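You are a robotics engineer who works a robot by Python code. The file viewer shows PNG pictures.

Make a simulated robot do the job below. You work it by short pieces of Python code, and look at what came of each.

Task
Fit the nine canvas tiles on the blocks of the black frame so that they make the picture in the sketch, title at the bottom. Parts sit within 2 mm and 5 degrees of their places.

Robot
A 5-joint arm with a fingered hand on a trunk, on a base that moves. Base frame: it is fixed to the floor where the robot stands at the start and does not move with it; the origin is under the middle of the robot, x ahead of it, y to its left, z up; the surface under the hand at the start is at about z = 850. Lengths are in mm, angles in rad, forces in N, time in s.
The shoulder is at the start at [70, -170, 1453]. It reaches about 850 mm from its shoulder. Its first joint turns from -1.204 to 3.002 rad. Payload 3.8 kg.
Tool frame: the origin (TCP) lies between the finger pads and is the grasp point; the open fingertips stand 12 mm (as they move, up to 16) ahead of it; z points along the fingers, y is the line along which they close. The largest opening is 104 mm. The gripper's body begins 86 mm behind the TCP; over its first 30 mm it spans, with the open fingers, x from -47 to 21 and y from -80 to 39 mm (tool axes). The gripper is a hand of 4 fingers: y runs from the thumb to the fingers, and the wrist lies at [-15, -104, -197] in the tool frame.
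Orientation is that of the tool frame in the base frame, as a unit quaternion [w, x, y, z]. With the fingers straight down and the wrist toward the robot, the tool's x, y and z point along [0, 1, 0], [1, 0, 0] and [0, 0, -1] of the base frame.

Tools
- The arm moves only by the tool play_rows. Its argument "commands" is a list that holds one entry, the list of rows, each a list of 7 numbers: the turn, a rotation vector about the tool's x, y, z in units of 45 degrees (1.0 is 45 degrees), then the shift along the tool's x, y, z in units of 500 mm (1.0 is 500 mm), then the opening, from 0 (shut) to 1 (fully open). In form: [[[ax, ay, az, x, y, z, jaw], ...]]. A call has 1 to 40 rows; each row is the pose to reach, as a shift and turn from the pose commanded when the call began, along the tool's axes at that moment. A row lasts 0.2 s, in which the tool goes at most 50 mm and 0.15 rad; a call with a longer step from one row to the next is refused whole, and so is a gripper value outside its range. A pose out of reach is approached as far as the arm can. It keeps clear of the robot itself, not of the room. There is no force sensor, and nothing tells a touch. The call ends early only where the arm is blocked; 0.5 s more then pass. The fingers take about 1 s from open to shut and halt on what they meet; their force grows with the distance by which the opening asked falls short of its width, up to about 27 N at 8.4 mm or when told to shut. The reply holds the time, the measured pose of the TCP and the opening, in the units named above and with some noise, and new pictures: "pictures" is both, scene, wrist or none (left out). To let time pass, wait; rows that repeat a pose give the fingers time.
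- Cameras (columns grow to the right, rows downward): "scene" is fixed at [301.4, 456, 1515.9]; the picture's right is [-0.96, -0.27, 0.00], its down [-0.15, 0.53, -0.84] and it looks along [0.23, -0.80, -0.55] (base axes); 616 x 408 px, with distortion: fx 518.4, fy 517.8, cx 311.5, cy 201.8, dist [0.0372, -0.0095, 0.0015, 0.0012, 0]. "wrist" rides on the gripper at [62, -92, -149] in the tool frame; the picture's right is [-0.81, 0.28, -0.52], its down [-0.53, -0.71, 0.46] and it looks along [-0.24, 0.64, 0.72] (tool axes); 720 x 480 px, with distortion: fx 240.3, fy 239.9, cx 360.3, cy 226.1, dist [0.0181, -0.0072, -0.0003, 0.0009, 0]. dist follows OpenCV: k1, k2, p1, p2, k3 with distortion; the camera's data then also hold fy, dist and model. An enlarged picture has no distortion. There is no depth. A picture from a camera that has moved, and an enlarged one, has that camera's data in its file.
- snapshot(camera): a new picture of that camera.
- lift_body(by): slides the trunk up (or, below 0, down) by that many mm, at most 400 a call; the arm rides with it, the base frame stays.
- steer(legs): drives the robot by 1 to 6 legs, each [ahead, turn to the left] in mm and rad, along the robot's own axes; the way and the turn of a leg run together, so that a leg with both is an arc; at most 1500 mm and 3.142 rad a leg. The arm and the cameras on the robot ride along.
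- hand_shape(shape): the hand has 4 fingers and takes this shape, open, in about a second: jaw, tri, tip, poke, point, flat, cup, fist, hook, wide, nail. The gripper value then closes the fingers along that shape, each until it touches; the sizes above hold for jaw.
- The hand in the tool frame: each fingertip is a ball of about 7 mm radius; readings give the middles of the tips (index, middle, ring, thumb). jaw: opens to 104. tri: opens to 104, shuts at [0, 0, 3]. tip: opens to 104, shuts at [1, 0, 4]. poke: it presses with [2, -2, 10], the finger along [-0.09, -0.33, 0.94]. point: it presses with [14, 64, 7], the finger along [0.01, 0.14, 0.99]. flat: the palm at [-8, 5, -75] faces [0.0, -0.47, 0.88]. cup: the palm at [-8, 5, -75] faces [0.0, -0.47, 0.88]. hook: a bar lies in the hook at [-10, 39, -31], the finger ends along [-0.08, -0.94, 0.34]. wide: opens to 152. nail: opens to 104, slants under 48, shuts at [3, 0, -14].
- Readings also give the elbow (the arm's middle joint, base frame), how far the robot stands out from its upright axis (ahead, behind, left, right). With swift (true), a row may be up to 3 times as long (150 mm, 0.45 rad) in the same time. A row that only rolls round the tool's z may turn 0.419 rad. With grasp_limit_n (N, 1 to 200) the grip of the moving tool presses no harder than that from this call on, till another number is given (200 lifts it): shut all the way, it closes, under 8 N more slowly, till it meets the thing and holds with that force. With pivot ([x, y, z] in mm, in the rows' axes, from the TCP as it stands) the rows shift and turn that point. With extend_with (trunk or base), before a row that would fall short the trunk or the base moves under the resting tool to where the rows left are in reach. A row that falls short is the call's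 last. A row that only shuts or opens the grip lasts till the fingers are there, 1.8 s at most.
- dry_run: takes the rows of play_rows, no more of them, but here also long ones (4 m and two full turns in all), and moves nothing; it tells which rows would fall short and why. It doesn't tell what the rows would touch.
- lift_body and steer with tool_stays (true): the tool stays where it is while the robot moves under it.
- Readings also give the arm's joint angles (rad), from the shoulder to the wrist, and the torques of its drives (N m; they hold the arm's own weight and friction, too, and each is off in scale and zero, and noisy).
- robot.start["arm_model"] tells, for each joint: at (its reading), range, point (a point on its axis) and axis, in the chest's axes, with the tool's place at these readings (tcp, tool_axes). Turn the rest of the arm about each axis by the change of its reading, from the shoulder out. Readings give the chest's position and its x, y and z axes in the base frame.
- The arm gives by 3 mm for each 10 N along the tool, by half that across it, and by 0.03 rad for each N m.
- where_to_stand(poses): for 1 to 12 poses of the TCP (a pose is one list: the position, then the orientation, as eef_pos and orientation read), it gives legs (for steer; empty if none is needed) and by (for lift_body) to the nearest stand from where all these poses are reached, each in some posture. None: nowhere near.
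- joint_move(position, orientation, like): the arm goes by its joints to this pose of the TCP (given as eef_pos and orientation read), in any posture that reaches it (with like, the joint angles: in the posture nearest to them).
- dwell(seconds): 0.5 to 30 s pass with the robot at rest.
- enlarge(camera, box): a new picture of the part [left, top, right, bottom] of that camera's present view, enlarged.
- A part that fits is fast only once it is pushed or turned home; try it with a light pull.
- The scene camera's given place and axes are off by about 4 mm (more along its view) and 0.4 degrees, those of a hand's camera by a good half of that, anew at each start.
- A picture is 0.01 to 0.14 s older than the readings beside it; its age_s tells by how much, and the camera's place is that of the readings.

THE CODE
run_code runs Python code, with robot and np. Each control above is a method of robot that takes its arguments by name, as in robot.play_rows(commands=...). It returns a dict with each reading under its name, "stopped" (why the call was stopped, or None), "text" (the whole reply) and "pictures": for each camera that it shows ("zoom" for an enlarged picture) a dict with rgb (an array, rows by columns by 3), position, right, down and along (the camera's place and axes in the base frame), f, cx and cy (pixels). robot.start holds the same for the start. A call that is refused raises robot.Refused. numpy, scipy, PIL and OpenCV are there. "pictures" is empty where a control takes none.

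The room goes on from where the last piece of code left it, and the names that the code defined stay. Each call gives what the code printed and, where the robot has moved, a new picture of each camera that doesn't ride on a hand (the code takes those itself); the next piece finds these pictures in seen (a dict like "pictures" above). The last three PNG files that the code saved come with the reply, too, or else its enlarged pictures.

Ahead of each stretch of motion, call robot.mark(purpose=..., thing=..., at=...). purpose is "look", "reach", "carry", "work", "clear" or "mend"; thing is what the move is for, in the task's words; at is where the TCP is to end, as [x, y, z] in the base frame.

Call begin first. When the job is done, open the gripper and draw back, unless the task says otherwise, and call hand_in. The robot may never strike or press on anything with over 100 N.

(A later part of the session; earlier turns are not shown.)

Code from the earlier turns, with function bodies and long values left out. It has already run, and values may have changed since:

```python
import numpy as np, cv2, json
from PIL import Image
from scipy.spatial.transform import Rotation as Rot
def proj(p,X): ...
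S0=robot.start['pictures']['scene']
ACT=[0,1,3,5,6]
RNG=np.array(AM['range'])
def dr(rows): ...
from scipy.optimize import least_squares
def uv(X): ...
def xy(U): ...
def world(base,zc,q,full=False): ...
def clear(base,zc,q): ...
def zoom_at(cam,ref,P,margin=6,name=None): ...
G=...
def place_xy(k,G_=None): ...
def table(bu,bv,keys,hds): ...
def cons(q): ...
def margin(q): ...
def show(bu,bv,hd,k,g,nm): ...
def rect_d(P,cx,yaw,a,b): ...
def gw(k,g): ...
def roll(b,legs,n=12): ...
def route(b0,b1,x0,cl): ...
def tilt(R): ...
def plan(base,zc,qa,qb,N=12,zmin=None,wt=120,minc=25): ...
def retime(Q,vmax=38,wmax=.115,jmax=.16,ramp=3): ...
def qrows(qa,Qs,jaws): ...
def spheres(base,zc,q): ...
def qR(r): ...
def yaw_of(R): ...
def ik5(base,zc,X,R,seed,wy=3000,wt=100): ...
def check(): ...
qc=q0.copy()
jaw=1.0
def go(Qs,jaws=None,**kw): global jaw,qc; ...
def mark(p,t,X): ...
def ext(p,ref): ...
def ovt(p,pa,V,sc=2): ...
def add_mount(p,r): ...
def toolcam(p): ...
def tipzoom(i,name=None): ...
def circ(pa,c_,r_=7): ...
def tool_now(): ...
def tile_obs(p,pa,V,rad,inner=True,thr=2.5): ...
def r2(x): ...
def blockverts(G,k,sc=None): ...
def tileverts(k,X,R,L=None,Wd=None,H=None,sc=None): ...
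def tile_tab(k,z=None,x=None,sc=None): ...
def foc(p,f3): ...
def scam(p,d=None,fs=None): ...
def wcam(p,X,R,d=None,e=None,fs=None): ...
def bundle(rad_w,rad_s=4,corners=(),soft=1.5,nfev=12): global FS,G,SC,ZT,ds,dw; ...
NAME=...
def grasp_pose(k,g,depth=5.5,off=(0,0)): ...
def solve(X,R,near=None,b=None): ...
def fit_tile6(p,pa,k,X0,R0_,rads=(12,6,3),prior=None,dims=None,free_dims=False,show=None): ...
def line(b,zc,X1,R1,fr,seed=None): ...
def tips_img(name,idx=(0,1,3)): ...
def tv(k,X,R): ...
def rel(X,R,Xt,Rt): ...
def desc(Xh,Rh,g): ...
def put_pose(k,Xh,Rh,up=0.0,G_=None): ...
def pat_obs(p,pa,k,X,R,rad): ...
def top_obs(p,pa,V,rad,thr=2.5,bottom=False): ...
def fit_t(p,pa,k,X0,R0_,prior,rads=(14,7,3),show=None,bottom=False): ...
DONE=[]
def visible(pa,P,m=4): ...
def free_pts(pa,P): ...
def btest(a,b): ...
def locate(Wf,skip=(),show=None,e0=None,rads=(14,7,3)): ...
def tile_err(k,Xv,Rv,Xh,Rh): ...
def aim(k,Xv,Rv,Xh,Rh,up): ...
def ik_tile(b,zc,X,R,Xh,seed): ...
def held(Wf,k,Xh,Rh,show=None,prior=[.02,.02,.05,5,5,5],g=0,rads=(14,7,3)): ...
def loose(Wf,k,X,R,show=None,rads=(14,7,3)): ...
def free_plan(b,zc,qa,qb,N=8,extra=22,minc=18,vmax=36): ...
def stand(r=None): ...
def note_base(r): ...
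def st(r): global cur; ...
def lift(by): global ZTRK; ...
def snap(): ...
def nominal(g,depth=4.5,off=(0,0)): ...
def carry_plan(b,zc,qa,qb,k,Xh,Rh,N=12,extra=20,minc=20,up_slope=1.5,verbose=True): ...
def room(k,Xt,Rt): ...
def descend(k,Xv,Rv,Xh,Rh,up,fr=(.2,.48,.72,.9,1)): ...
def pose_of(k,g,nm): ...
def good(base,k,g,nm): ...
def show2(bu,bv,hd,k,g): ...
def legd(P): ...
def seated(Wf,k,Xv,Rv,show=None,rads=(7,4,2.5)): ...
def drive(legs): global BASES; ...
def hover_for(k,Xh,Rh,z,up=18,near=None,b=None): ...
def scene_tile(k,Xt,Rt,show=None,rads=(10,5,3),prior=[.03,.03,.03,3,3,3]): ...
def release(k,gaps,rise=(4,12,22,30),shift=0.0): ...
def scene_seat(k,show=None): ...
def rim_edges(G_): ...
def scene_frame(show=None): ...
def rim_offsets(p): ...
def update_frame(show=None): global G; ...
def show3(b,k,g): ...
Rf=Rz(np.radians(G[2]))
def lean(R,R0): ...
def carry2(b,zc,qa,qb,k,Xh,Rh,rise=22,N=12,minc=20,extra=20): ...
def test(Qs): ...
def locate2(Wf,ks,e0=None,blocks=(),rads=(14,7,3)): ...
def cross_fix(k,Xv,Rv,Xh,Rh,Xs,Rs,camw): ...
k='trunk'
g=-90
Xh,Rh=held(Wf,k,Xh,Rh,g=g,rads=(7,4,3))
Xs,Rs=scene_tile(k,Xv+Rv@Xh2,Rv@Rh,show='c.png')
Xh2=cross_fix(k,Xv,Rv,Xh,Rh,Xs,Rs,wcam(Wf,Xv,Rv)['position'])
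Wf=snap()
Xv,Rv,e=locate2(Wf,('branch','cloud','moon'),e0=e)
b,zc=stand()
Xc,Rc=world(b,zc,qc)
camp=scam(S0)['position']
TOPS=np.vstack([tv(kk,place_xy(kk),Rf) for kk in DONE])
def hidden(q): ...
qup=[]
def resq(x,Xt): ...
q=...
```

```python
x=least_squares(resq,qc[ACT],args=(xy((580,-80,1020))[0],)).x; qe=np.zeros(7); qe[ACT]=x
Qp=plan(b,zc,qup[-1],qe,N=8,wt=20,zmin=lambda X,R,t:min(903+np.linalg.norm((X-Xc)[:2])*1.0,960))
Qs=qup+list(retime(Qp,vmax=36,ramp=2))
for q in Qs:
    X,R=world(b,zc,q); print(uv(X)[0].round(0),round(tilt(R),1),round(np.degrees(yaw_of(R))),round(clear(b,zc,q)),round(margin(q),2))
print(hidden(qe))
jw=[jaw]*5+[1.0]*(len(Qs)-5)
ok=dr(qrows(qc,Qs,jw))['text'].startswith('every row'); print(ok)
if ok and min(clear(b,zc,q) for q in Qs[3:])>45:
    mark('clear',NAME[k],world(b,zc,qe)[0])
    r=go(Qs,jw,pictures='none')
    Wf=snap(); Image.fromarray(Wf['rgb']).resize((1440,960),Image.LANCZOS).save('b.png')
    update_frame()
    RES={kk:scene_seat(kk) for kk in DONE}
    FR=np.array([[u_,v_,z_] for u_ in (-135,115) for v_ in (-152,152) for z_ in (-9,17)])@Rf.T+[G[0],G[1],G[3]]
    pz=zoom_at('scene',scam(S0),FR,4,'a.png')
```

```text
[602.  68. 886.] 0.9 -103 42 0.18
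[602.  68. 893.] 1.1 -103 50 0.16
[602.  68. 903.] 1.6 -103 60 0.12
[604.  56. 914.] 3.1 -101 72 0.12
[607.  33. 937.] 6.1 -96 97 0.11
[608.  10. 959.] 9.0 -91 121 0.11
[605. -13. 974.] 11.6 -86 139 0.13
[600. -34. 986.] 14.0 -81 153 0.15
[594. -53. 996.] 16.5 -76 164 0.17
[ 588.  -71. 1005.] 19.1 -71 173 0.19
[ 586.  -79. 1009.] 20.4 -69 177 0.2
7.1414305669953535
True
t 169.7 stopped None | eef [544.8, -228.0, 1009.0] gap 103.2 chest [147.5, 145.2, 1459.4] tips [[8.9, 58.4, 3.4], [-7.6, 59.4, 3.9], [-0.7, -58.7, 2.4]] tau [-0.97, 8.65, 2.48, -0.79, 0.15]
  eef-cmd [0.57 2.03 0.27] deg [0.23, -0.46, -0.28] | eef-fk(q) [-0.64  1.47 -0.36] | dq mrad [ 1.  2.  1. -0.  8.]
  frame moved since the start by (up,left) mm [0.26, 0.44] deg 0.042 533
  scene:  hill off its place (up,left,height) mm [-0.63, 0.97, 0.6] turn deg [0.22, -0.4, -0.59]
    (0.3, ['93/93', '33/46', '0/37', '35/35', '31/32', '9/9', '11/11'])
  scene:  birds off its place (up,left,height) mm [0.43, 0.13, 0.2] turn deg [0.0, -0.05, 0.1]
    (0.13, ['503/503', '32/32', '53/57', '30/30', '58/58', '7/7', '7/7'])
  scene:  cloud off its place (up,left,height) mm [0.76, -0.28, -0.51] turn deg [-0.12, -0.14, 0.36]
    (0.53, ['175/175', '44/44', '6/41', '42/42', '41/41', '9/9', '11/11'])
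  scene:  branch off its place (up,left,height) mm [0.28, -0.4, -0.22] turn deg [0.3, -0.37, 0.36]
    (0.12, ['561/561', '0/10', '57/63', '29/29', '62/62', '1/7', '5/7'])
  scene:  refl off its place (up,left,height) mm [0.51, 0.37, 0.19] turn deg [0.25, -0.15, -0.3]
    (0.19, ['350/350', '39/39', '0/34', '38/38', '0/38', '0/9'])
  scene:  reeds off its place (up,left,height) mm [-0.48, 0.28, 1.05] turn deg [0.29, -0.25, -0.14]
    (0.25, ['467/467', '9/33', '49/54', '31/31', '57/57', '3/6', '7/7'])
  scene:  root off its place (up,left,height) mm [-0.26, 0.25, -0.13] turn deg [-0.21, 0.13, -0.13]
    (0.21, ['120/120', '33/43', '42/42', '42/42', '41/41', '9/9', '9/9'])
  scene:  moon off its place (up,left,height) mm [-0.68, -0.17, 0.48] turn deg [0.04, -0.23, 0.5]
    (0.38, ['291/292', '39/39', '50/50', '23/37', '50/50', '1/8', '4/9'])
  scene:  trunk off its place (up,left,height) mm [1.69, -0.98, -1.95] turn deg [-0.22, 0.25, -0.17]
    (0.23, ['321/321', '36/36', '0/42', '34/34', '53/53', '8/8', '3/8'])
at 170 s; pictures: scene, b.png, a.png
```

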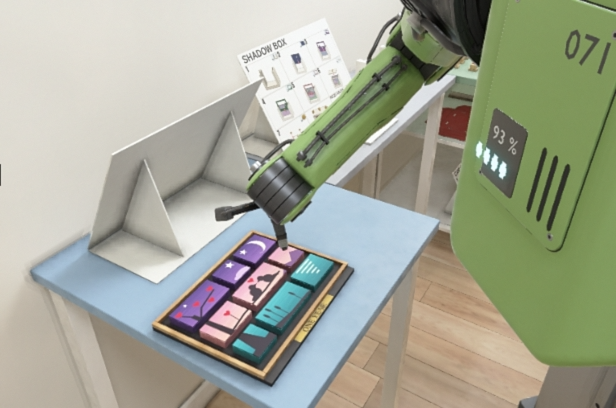

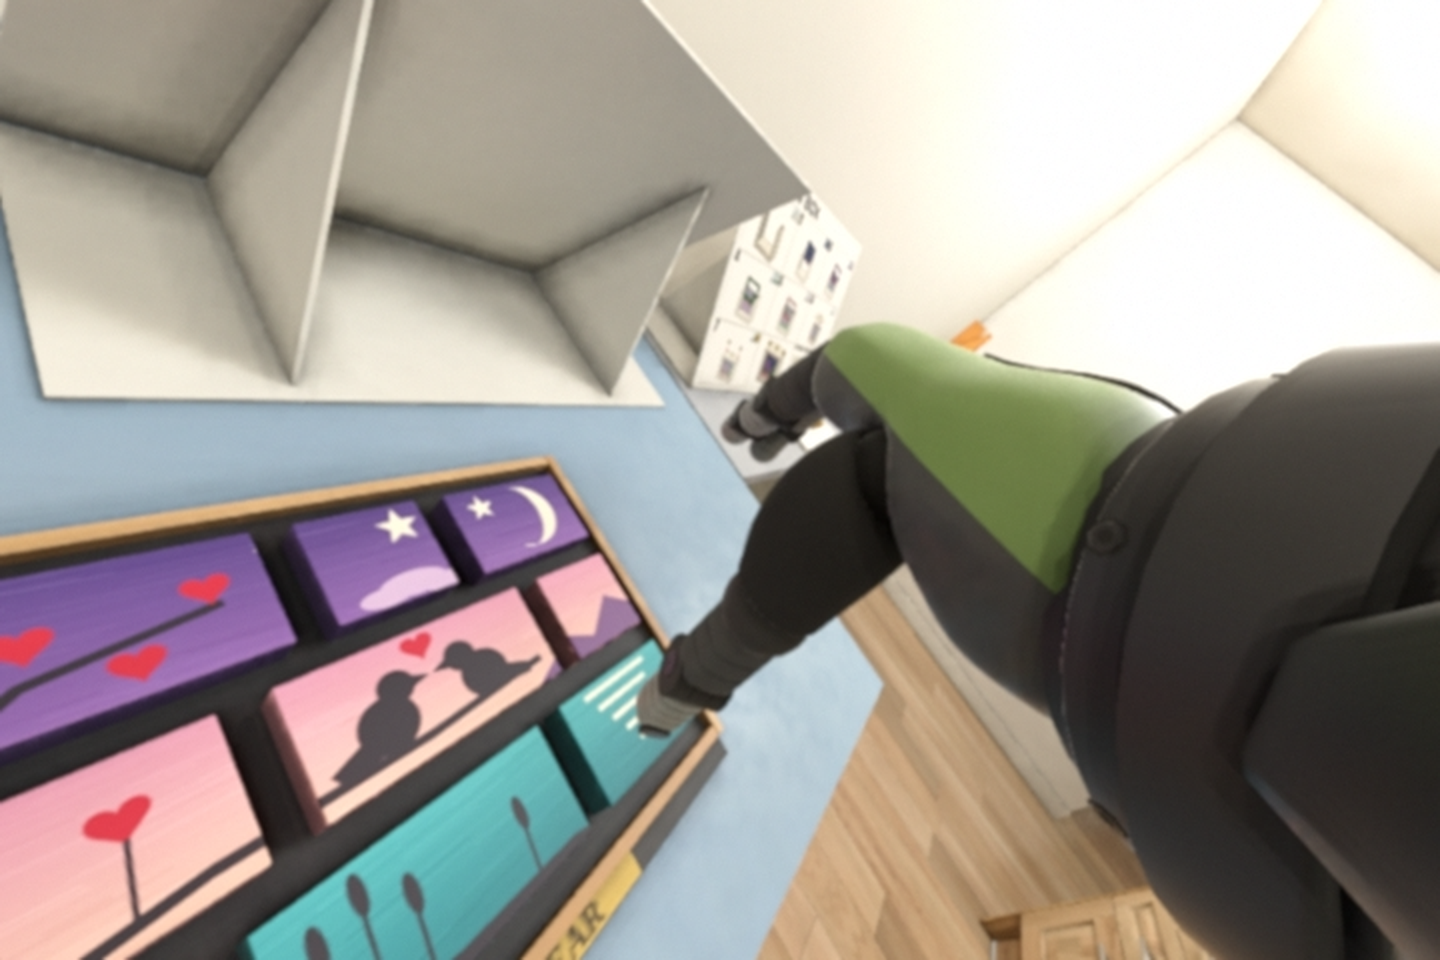

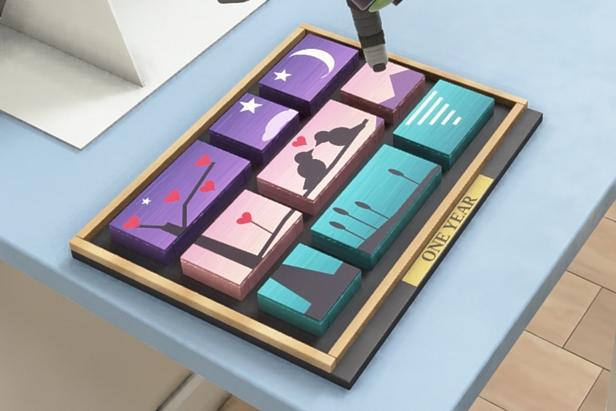

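```python
import os,glob
Xv,Rv,e=locate2(Wf,('branch','cloud','moon','birds','hill','reeds','trunk'))
camw=wcam(Wf,Xv,Rv)['position']; top=np.array([0,0,16.3])
for kk in DONE:
    Xs,Rs=RES[kk]; B=Xs+Rs@top; c_=B-camp; c_/=np.linalg.norm(c_)
    onplane=B+c_*(G[3]+16.3-B[2])/c_[2]
    s=f"{kk:7s} scene, if flat on the plate (up,left) {(Rf.T@(onplane-place_xy(kk)))[:2].round(2)} turn {np.degrees(Rot.from_matrix(Rf.T@Rs).as_rotvec()).round(1)}"
    if kk not in ('root',):
        X0_,R0__=place_xy(kk),Rf
        p=zoom_at('wrist',wcam(Wf,Xv,Rv),tv(kk,X0_,R0__),12)
        Xt,Rt,inf=fit_t(p,wcam(p,Xv,Rv),kk,X0_,R0__,[.03,.03,.03,3,3,3],rads=(7,4,2.5))
        A=Xt+Rt@top; a=A-camw; a/=np.linalg.norm(a)
        t=np.linalg.lstsq(np.c_[a,-c_],B-A,rcond=None)[0]; P=(A+a*t[0]+B+c_*t[1])/2
        s+=f" | crossed {(Rf.T@(P-place_xy(kk)-top)).round(2)} angle {np.degrees(np.arccos(a@c_)):.0f} {inf[1][0]}"
    print(s)
# top view, from three enlargements
S_=4; us=np.arange(125,-140,-1/S_); vs=np.arange(160,-160,-1/S_); UU,VV=np.meshgrid(us,vs,indexing='ij')
P=np.c_[UU.ravel(),VV.ravel(),np.full(UU.size,16.3)]@Rf.T+[G[0],G[1],G[3]]
px=proj(scam(pz),P).astype(np.float32); im=cv2.remap(pz['rgb'],px[:,0].reshape(UU.shape),px[:,1].reshape(UU.shape),cv2.INTER_CUBIC)
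Image.fromarray(im).save('top.png')
print([f for f in sorted(glob.glob('*.png')) if not f[0].isdigit()])
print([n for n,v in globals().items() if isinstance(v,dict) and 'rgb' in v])
```

```text
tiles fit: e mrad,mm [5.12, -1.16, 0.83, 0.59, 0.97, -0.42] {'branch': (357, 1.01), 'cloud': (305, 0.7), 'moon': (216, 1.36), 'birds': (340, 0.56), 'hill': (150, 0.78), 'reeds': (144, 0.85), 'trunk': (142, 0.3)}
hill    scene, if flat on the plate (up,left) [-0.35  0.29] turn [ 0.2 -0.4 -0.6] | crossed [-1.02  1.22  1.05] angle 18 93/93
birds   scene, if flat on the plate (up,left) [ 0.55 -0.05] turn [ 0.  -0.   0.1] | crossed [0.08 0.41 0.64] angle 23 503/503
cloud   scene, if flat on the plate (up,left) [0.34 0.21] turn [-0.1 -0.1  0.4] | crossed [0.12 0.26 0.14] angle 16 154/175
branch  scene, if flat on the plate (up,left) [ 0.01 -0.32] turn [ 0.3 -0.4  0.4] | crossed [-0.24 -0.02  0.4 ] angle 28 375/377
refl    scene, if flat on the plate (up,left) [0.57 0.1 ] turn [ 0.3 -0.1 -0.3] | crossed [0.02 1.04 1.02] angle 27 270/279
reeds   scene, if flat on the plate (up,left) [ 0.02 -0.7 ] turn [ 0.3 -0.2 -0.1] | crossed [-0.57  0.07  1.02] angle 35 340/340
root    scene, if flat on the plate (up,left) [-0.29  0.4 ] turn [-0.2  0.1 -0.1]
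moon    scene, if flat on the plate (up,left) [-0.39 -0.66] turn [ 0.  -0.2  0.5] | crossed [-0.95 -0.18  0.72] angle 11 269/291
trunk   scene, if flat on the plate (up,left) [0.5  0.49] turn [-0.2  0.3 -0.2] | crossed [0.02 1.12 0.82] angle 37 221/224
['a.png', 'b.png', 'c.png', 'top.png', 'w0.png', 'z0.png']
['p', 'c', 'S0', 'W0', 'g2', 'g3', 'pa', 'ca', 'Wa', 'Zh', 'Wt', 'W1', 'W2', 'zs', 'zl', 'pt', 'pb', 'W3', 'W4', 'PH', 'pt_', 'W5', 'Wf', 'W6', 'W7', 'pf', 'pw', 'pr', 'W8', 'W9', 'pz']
at 170 s; pictures: top.png
```

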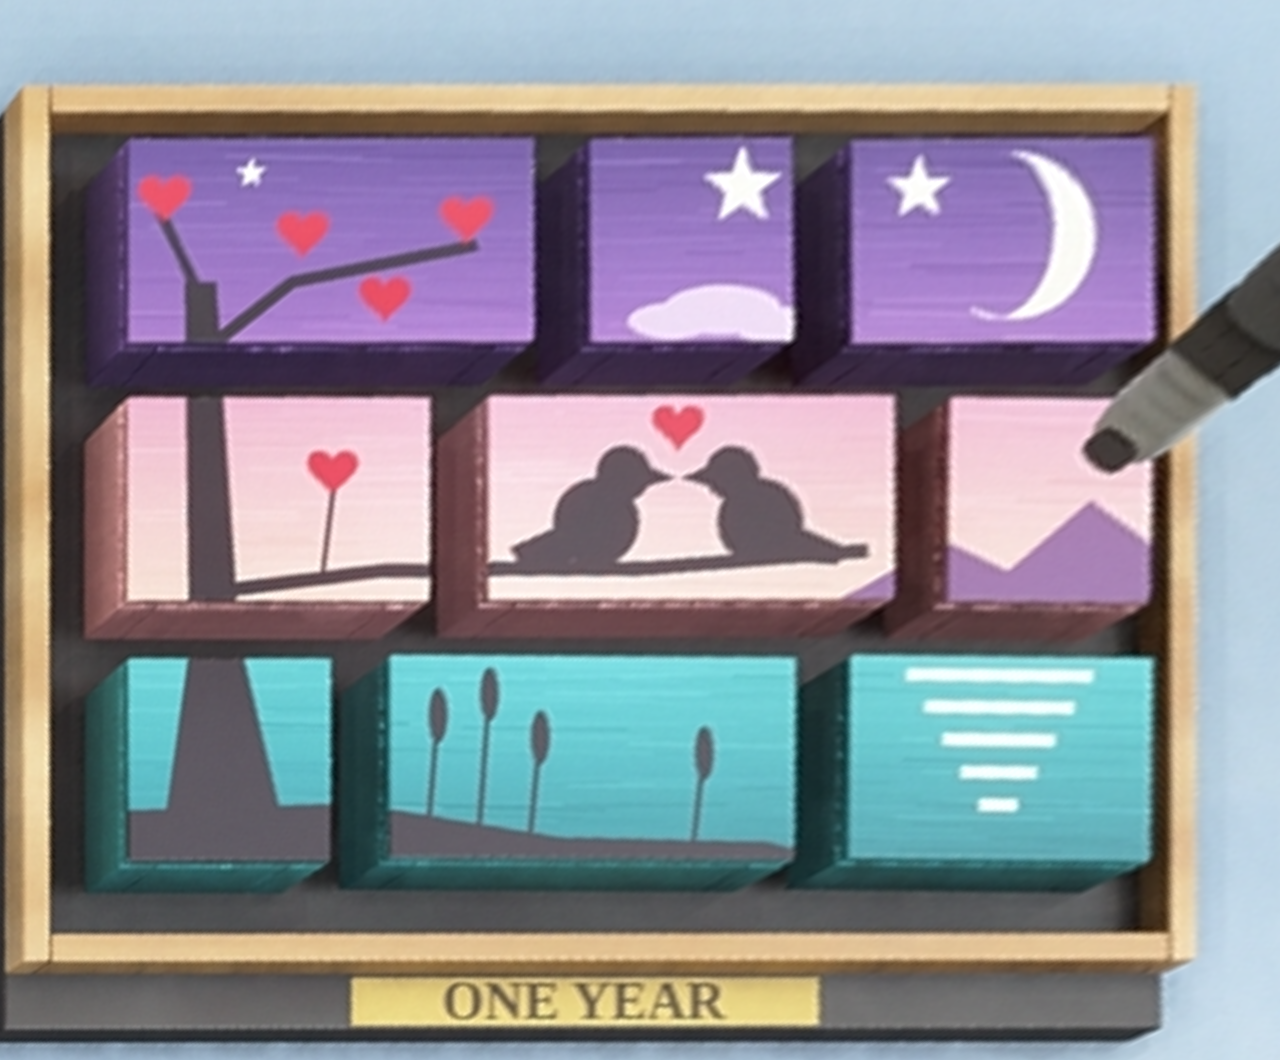

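```python
ims=[]
for n in ('zs','zl','pt','pb','W1','W2','Wt','Wa','W3'):
    im=cv2.resize(globals()[n]['rgb'],(600,400)).copy(); cv2.putText(im,n,(10,30),0,1,(255,0,0),2); ims.append(im)
Image.fromarray(np.vstack([np.hstack(ims[i:i+3]) for i in (0,3,6)])).save('a.png')
s=robot.snapshot(camera='scene')['pictures']['scene']
Image.fromarray(np.vstack([S0['rgb'],s['rgb']])).resize((1232,1632),Image.LANCZOS).save('b.png')
```

```text
at 170 s; pictures: a.png, b.png
```

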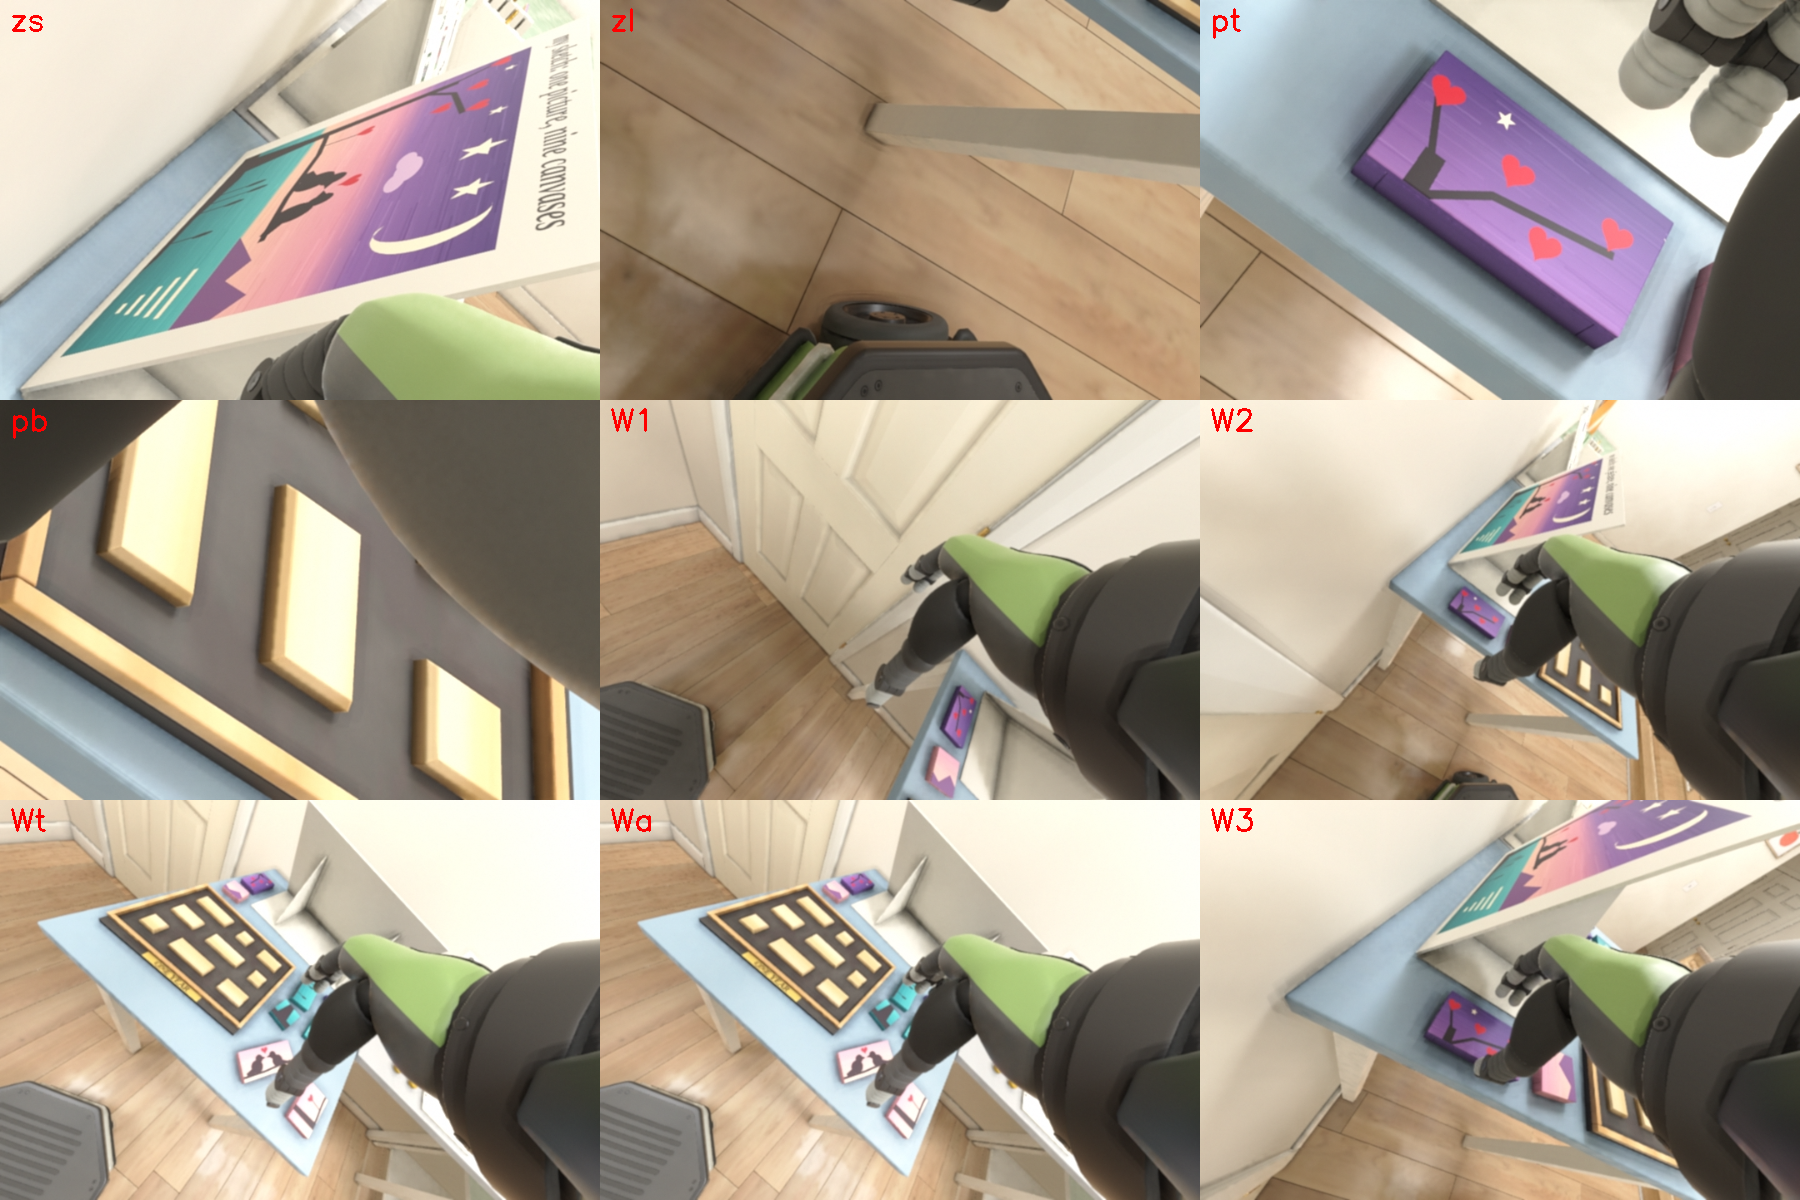

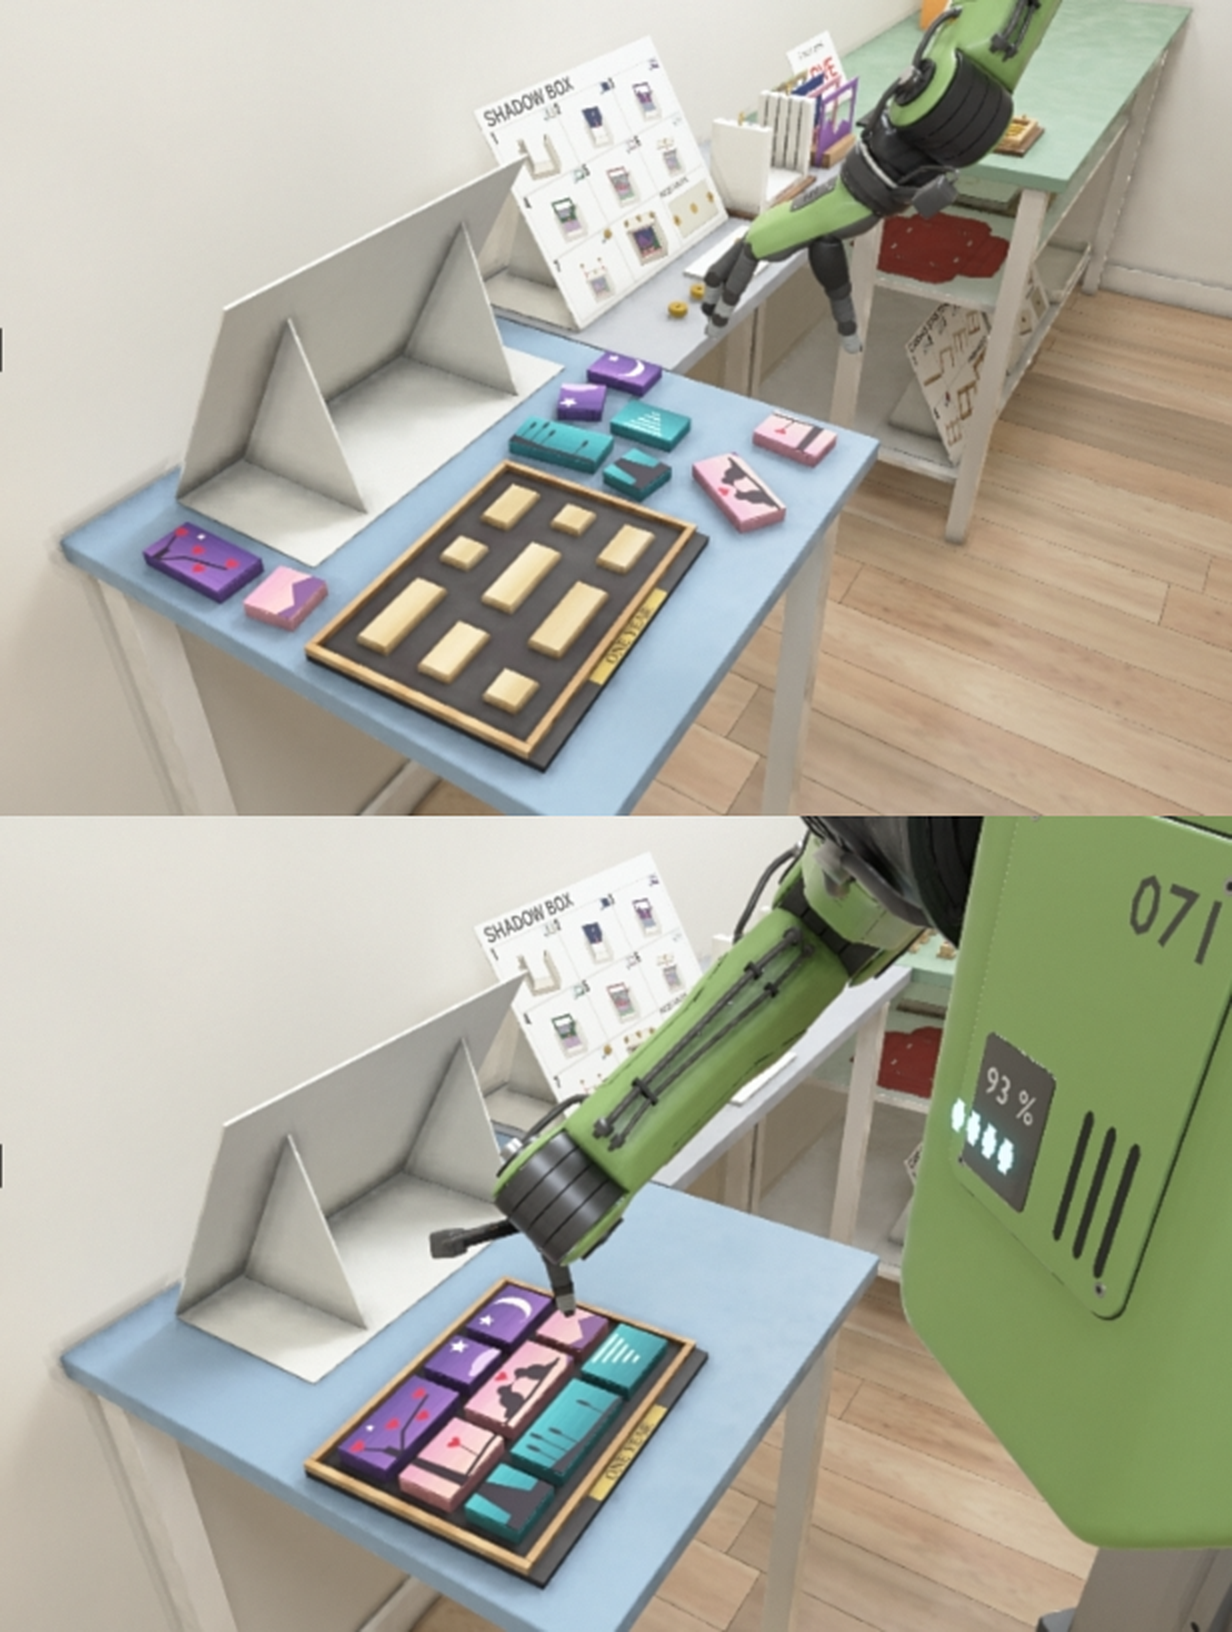

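Request:
hand_in()

```text
Handed in.
```

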